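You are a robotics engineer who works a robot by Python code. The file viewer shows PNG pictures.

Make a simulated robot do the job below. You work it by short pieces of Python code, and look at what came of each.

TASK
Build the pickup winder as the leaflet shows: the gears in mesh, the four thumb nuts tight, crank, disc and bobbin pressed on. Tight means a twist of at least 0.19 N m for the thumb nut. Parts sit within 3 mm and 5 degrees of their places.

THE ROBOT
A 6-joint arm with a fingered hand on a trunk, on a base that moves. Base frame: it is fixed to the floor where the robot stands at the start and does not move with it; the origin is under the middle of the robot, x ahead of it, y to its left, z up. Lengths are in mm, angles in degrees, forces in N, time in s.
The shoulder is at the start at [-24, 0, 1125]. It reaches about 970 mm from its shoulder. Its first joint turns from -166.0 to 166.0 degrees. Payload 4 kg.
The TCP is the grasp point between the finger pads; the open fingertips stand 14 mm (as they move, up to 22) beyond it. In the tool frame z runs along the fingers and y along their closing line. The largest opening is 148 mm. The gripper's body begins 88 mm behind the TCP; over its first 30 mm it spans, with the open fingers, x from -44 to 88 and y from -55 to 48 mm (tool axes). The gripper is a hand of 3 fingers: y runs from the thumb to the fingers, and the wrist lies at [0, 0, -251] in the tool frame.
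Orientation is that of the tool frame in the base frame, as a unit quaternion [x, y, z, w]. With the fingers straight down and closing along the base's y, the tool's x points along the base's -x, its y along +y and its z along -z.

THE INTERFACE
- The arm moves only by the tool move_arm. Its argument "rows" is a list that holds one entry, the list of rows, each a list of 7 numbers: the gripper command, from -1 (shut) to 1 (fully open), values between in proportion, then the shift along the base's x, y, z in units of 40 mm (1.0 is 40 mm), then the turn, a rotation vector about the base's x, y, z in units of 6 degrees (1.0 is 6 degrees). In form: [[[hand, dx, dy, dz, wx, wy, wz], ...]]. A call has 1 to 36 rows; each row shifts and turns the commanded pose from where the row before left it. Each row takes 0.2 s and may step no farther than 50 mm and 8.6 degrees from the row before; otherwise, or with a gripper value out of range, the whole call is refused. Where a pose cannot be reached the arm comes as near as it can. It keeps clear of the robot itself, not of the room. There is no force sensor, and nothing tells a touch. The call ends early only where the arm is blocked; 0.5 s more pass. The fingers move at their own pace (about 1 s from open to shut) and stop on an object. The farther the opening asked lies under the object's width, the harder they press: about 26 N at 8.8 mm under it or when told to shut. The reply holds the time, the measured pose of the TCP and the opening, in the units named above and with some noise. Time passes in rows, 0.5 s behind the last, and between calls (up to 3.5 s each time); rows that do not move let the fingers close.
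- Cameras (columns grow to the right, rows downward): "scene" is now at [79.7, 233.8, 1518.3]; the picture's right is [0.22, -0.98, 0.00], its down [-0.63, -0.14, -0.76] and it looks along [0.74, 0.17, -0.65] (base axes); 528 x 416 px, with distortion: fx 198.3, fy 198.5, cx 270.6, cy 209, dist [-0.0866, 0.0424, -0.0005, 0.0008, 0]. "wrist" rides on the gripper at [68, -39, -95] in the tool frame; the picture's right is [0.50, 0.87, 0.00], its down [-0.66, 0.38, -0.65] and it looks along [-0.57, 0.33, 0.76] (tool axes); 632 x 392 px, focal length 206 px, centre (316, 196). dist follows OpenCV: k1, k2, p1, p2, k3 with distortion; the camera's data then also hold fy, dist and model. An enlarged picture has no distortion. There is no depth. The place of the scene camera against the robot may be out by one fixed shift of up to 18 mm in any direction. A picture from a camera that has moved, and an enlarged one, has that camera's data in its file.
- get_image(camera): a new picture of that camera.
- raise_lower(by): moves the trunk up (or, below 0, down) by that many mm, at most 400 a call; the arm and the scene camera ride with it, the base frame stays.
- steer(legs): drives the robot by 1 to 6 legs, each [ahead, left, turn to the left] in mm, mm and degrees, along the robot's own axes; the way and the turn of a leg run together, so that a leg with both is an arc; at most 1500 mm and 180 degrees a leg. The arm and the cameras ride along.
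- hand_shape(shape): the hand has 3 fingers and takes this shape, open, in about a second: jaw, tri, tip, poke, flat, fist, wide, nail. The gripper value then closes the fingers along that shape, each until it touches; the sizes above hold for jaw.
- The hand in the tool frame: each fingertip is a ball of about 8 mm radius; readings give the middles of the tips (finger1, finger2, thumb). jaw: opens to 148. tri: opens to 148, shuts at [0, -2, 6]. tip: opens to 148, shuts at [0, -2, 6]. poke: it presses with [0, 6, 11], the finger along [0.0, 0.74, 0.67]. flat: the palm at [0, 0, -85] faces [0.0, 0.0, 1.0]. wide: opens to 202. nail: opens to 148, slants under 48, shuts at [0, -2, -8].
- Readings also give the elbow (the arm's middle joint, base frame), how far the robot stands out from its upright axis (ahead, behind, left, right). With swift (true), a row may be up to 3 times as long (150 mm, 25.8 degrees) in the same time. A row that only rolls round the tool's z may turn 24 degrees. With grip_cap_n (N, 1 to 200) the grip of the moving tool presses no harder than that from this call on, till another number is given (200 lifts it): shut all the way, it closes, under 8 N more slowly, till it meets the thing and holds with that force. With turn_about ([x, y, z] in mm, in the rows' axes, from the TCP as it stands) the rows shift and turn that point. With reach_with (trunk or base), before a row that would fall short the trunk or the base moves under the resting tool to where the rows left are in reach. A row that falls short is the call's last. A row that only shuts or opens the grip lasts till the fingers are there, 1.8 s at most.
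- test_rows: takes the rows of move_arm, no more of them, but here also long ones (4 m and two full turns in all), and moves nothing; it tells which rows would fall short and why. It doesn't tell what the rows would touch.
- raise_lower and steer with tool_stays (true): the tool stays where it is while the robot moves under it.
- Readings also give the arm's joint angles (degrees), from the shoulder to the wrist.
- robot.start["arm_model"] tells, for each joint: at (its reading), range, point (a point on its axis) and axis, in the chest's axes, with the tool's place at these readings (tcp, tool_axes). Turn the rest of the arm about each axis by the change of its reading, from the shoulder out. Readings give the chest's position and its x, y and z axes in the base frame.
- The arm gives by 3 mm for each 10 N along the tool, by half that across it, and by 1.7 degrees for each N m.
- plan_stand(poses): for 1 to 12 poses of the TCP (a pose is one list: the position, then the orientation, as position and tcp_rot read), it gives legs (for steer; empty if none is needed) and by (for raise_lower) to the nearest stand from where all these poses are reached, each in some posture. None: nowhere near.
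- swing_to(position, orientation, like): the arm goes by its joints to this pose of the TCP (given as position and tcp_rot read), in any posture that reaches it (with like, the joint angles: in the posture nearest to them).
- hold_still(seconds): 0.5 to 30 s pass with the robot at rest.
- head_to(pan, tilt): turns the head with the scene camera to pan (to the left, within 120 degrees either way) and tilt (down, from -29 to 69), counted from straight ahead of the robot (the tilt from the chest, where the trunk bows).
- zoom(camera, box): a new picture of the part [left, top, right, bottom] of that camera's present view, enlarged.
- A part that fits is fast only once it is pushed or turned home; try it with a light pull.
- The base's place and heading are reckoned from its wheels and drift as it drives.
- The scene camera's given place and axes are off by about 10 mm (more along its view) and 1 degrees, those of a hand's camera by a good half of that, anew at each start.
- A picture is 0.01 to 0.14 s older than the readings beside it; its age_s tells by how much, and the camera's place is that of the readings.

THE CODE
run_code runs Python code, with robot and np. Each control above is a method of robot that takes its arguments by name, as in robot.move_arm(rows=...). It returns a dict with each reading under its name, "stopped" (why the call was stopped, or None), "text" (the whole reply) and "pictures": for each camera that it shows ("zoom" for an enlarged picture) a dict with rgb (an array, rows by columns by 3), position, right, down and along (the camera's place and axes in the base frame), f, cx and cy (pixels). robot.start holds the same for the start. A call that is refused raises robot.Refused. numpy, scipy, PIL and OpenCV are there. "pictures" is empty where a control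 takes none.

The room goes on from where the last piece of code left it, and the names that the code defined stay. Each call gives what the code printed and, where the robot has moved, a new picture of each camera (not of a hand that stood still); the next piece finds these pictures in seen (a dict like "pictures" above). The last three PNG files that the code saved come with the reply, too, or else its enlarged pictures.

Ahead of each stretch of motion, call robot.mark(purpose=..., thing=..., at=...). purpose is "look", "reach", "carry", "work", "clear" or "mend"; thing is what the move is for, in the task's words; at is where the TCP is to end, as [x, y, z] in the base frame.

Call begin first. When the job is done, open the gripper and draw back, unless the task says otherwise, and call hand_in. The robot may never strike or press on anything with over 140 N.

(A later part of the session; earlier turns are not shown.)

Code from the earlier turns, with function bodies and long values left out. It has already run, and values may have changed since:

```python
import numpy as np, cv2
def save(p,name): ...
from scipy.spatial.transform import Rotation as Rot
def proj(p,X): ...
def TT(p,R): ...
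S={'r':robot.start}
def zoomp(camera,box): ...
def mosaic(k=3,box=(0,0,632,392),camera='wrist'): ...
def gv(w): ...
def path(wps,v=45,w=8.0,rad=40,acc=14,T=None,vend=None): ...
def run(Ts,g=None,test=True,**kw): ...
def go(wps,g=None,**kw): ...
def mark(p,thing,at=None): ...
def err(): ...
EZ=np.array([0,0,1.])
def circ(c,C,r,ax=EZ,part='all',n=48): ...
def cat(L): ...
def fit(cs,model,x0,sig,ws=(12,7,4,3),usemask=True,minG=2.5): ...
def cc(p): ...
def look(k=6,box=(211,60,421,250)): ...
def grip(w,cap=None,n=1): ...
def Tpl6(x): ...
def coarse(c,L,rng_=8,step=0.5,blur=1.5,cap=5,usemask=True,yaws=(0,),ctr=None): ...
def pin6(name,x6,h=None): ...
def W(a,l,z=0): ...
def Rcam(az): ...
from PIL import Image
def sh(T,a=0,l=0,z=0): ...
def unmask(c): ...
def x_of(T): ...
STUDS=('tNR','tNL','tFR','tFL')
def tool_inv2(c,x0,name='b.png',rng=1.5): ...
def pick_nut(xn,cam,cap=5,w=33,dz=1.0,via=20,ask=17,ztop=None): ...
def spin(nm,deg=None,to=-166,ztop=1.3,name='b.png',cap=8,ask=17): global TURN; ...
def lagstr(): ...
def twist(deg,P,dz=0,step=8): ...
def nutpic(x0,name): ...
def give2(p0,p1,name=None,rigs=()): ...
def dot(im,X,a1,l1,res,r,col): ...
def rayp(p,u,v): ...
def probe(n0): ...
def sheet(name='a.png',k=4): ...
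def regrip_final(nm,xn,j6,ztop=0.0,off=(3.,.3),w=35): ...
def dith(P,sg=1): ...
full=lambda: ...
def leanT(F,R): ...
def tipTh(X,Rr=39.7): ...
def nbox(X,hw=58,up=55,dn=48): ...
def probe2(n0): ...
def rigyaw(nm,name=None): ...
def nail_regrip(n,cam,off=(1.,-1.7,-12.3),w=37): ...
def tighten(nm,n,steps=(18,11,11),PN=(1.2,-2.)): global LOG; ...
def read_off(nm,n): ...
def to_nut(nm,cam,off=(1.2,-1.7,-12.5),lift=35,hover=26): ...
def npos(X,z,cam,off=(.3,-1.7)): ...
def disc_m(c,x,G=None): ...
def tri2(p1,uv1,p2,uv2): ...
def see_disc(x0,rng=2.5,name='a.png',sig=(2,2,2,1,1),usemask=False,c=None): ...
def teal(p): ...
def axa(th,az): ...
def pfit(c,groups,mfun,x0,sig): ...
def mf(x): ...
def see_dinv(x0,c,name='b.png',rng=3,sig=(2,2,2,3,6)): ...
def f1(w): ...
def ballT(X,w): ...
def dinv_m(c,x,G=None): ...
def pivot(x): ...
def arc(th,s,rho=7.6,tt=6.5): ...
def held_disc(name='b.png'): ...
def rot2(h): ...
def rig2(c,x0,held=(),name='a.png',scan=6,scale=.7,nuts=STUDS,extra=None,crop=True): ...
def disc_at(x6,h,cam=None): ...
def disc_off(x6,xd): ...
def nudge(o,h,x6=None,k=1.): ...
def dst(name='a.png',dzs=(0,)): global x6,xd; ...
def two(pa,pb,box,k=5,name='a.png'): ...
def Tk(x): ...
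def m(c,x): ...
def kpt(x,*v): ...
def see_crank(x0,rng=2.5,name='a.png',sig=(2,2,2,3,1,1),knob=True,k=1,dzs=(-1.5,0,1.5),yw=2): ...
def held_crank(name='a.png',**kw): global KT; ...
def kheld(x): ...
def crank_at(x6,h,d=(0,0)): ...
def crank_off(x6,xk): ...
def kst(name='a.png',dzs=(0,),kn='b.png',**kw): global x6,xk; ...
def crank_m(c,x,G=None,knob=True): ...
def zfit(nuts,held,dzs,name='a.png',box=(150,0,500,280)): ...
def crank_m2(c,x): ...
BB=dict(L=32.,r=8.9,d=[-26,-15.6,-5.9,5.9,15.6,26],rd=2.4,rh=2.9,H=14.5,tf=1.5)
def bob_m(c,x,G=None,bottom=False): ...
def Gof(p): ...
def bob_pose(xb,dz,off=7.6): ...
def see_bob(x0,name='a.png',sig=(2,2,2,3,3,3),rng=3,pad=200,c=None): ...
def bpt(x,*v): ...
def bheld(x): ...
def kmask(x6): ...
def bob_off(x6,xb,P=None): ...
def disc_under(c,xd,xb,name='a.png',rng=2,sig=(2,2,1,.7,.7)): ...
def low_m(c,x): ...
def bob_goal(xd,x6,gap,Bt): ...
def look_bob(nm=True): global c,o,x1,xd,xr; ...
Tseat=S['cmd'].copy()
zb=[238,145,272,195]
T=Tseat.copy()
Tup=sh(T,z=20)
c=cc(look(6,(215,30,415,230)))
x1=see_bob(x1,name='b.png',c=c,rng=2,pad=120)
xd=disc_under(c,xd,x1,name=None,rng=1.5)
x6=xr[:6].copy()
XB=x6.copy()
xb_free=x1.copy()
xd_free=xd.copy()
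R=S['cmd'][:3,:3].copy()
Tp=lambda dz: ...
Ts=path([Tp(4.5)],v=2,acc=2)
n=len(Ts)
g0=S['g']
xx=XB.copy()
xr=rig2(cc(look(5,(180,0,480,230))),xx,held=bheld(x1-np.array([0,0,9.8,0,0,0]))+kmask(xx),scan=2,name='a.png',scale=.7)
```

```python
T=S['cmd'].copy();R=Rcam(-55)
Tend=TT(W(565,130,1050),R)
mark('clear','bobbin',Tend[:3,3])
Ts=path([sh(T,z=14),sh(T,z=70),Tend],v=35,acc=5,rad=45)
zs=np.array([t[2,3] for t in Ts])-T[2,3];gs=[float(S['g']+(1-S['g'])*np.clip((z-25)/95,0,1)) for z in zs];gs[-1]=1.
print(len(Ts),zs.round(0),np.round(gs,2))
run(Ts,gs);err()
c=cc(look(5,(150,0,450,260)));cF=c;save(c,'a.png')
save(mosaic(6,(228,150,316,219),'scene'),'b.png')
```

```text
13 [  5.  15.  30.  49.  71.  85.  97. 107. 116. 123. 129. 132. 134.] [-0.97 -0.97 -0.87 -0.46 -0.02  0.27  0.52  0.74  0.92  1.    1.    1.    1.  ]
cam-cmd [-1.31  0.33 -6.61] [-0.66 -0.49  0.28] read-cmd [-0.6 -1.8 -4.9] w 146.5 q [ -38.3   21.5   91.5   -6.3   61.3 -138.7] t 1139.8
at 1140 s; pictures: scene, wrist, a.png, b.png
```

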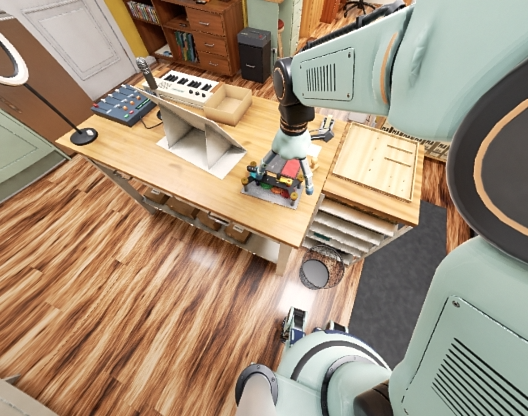

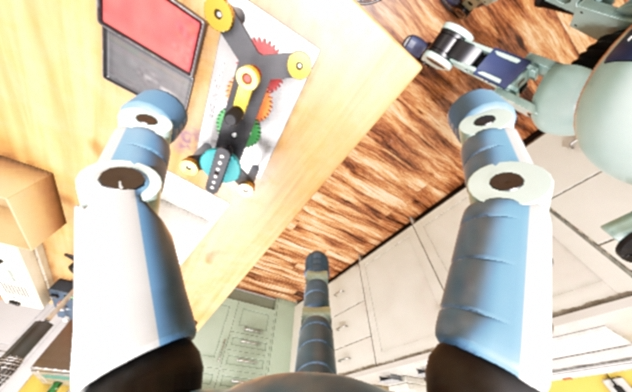

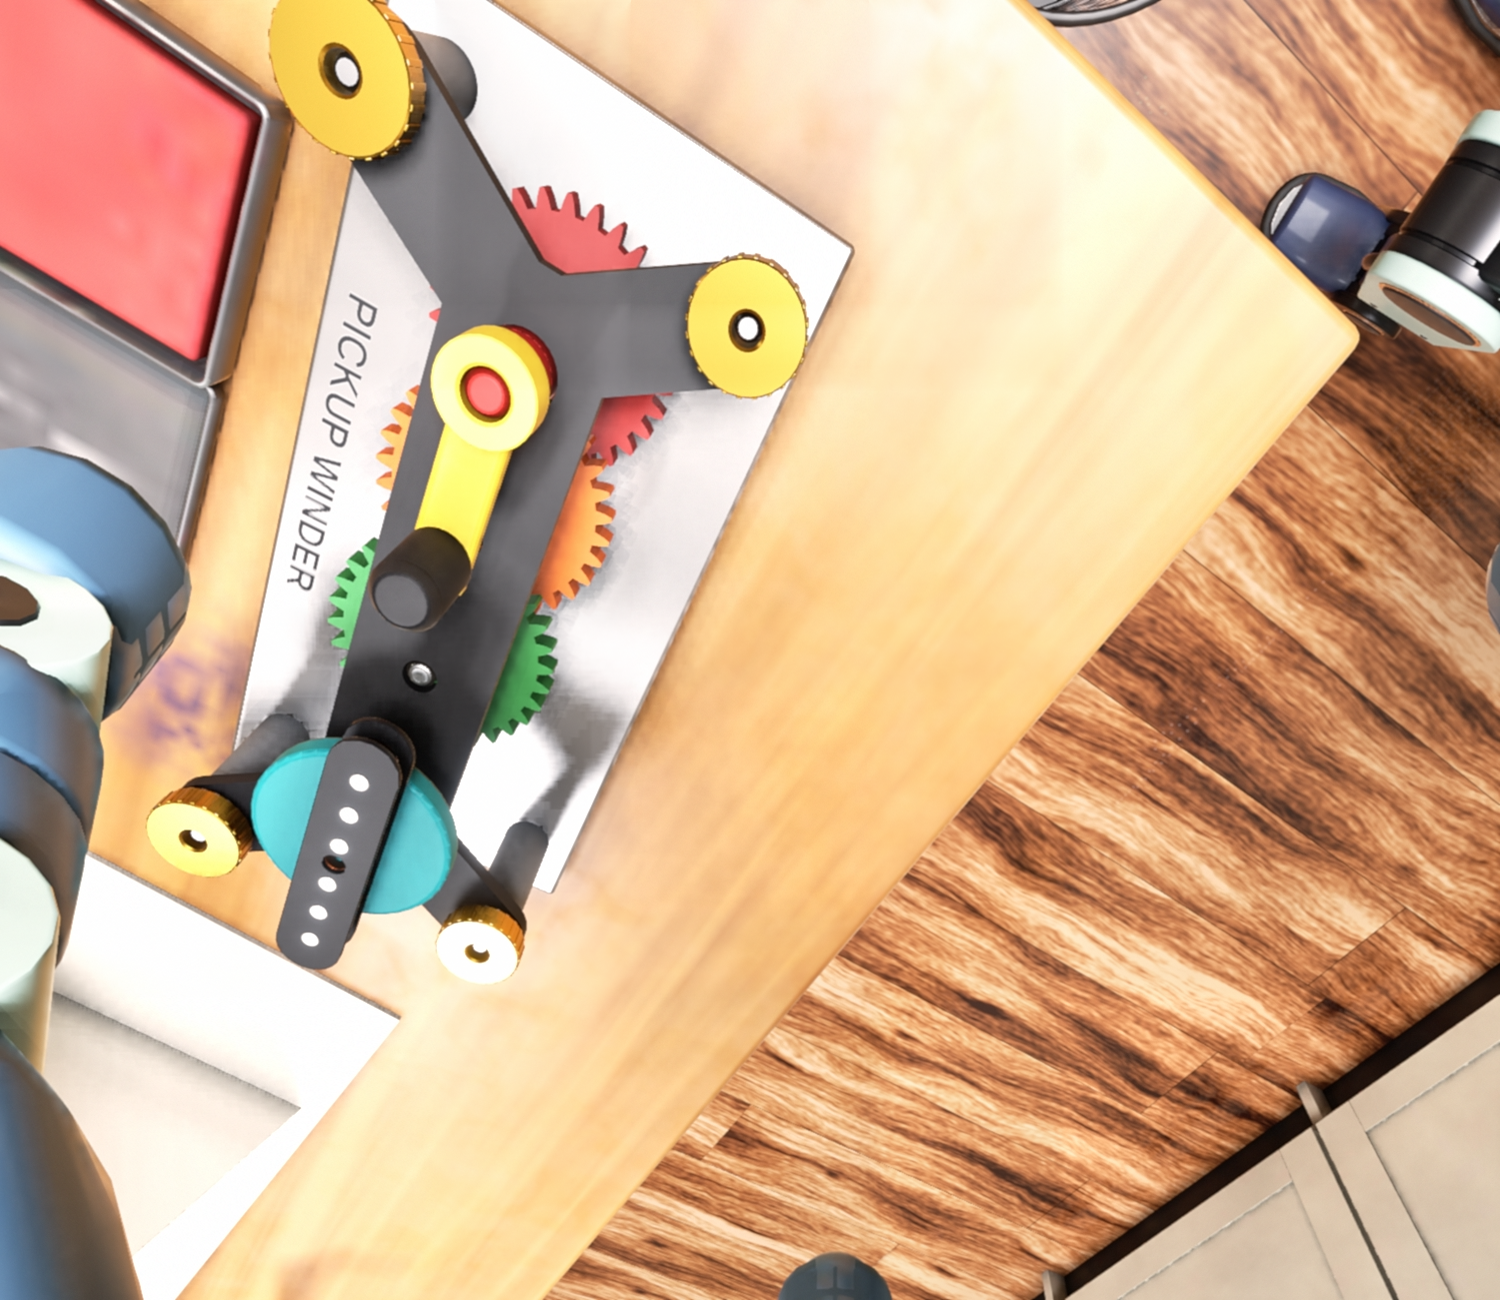

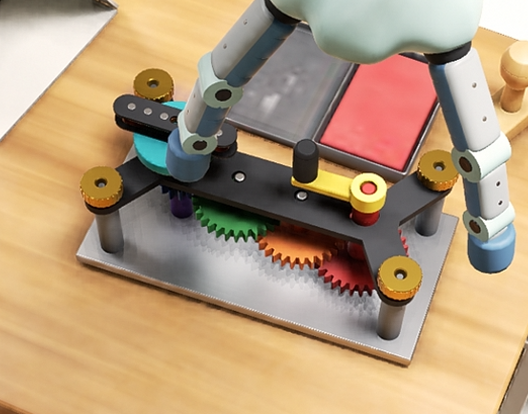

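```python
c=cc(look(6,(165,0,345,215)))
xr=rig2(c,XB,held=bheld(xb_free)+kmask(XB),scan=3,name=None)
T6=Tpl6(xr);dT=T6@np.linalg.inv(Tpl6(XB))
unmask(c)
xb_=see_bob(x_of(dT@Tpl6(xb_free)),name=None,c=c,rng=2,sig=(2,2,1,3,1,1));o=bob_off(xr,xb_)
xd_=xd_free.copy();xd_[:3]=(dT@np.r_[xd_free[:3],1])[:3];xd_=disc_under(c,xd_,xb_,name=None,rng=1.5);print('disc in plate frame',(np.linalg.inv(T6)@np.r_[xd_[:3],1])[:3].round(2))
unmask(c)
xk0=x_of(T6@TT(np.array([0,-63,72.]),Rot.from_euler('z',90,degrees=True).as_matrix()))
s,d,yw=coarse(c,crank_m2(c,xk0),2,.3,1.5,usemask=False,yaws=(-3,-1.5,0,1.5,3),ctr=xk0[:3]);xk0[:3]+=d;xk0[3]+=yw
xk=fit(c,crank_m2,xk0,[2,2,2,3,2,2],ws=(7,5,4,3),usemask=False,minG=1.2);crank_off(xr,xk);print(S['q'])
im=np.asarray(c['rgb']).astype(np.uint8).copy()
for L in (crank_m2(c,xk),bob_m(c,xb_),[circ(c,pin6(k,xr,68.6),12.75,T6[:3,2],'all',28) for k in STUDS]):
    for u,v in proj(c,cat(L)[0]):cv2.circle(im,(int(round(u)),int(round(v))),1,(0,255,0),-1)
Image.fromarray(im).save('a.png')
p=zoomp('scene',[246,168,296,207]);Image.fromarray(np.asarray(p['rgb']).astype(np.uint8)).resize((1320,1035),Image.LANCZOS).save('b.png')
Image.fromarray(np.asarray(mosaic(3,(120,60,440,300),'scene')['rgb']).astype(np.uint8)).save('c.png')
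```

```text
rig [636.44 212.63 822.21] [42.4   1.18 -0.02  0.64  0.06 50.3  -0.12] n=411 in=0.84 med=0.33 222 s4 [630.61 273.9  893.49] s1 [642.5  148.28 900.89]
bob [630.74 274.51 917.14] az 94.8 [-0.4 -0.9] n=152 in=0.91 med=0.26 in tool [-138.23  -78.08  132.86]
hole bottom vs pin [0.28 1.01] bottom at h 80.63 yaw -0.6 tilt [-0.4  0.3]
disc [630.97 276.   902.22] [ 0.77 -0.23] n=51 in=0.84 med=0.37
disc in plate frame [ 0.56 65.24 78.68]
hub vs stub [0.49 1.17] bottom at 69.87 yaw -0.2 tilt [0.6 1.5]
n=120 in=0.71 med=0.46
at 1140 s; pictures: a.png, b.png, c.png
```

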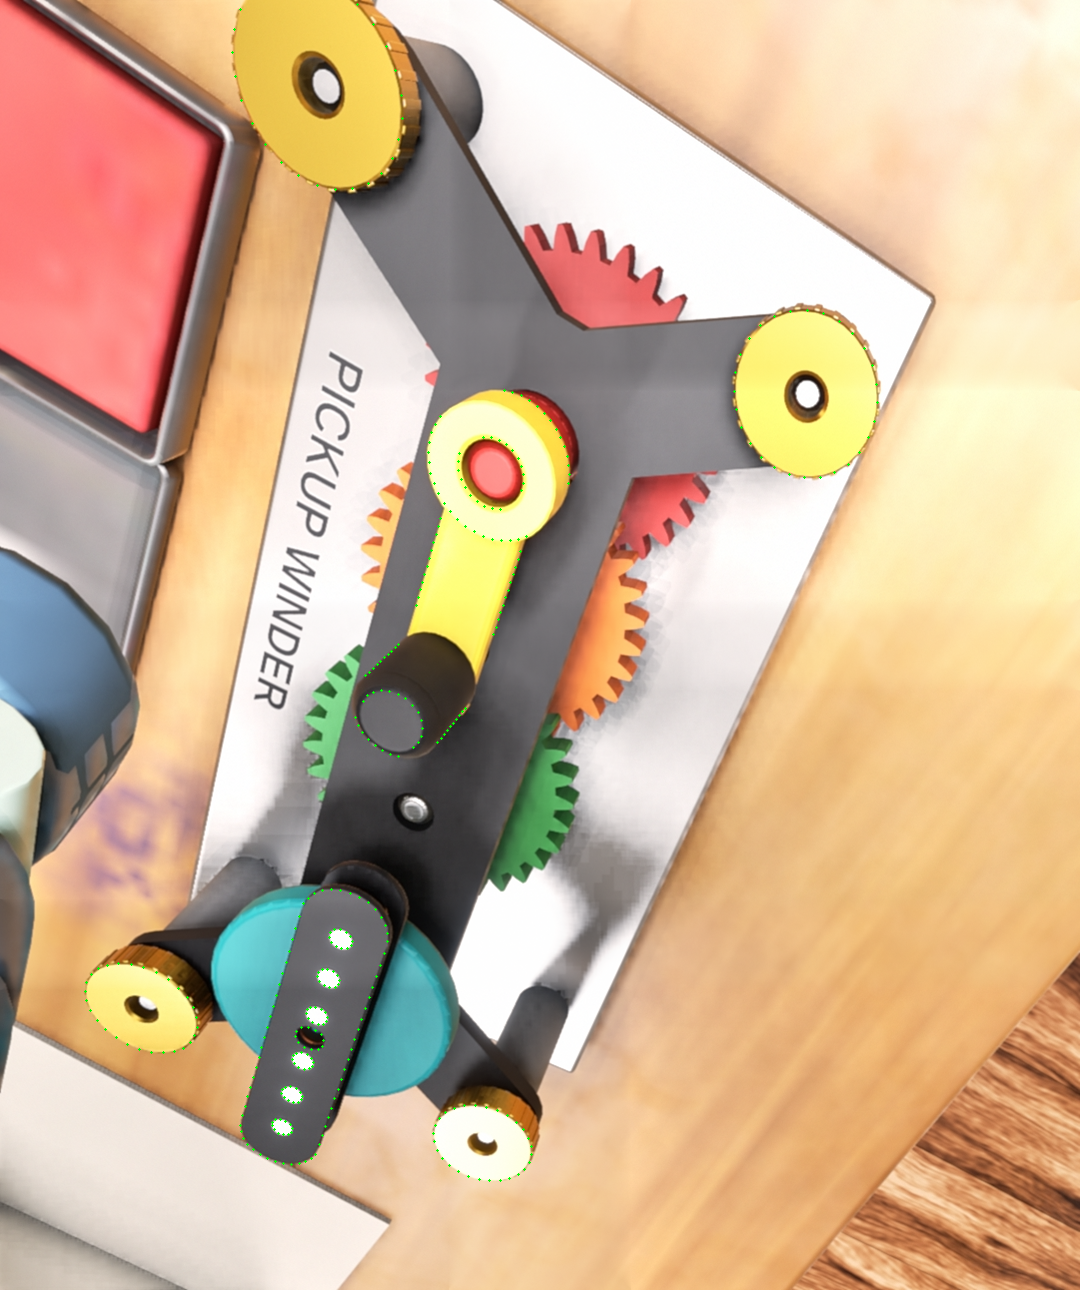

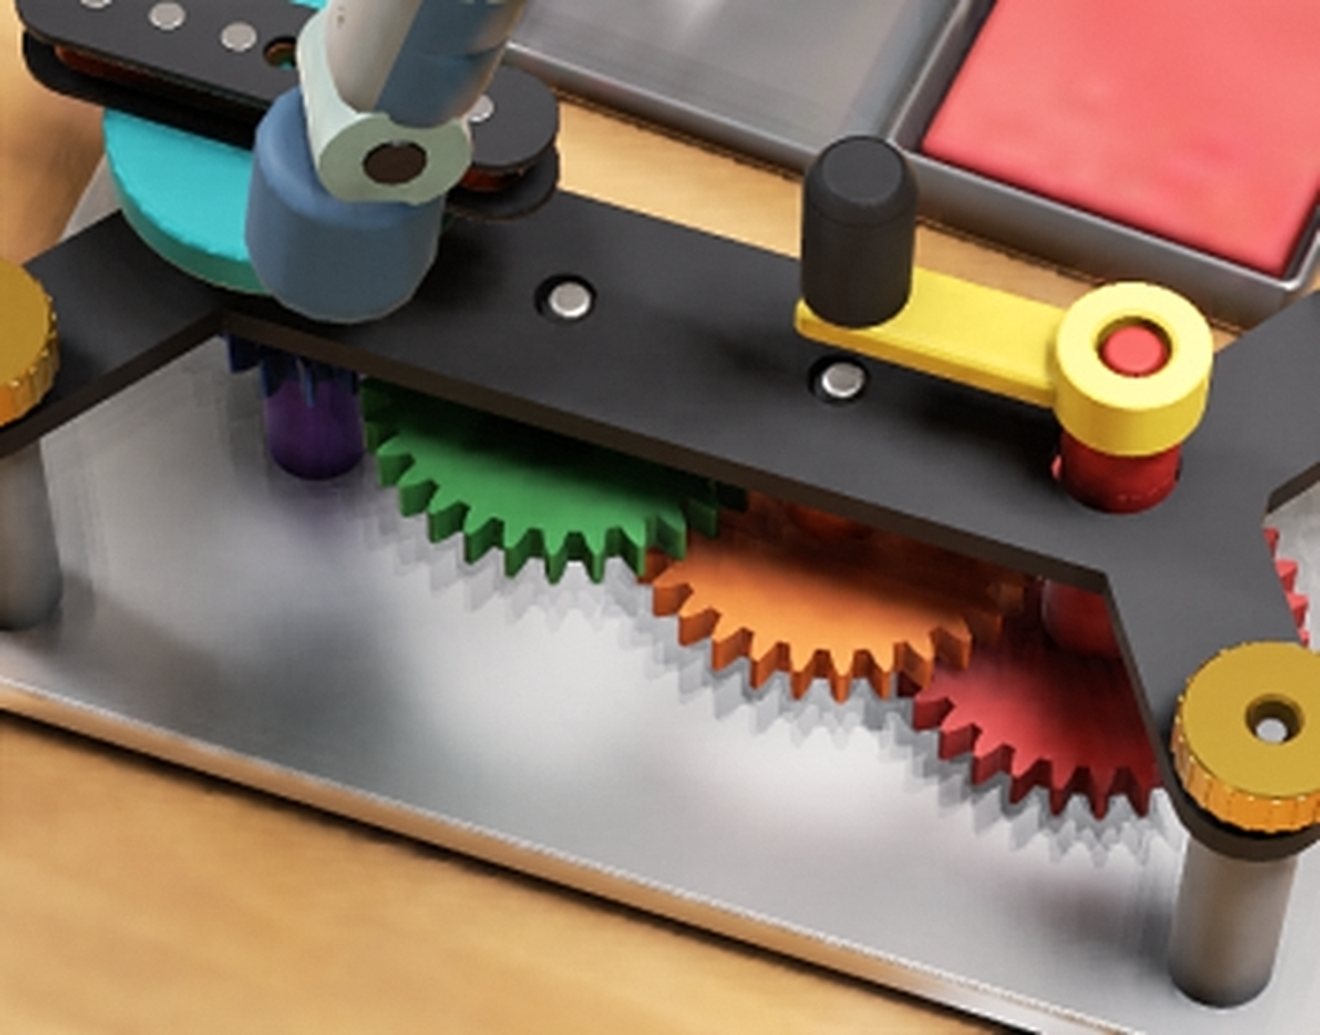

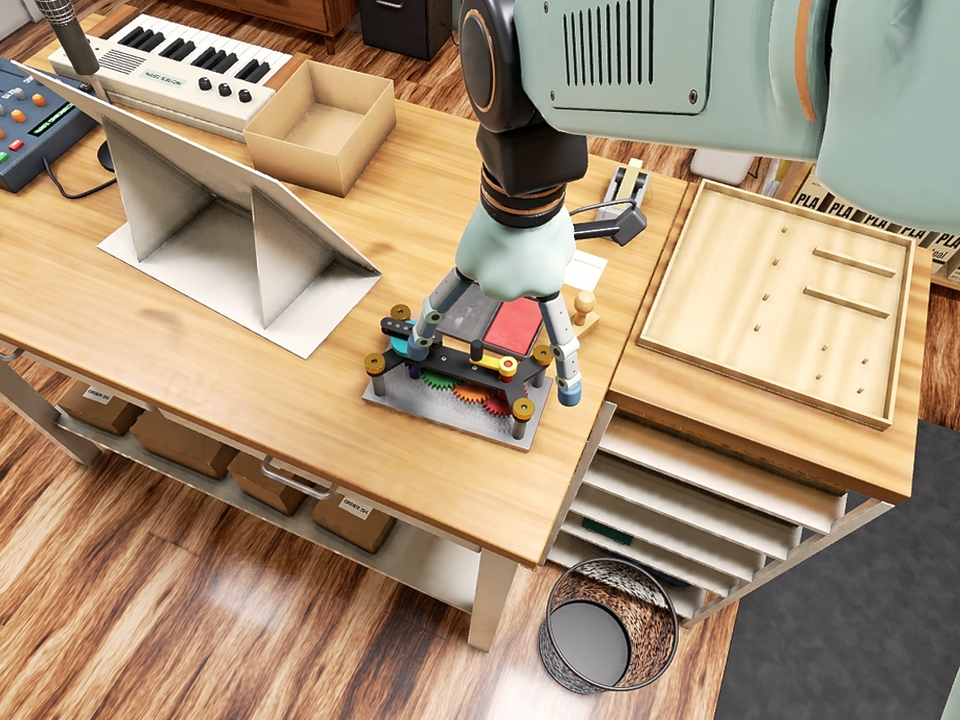

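Request:
hand_in()

```text
Handed in.
```

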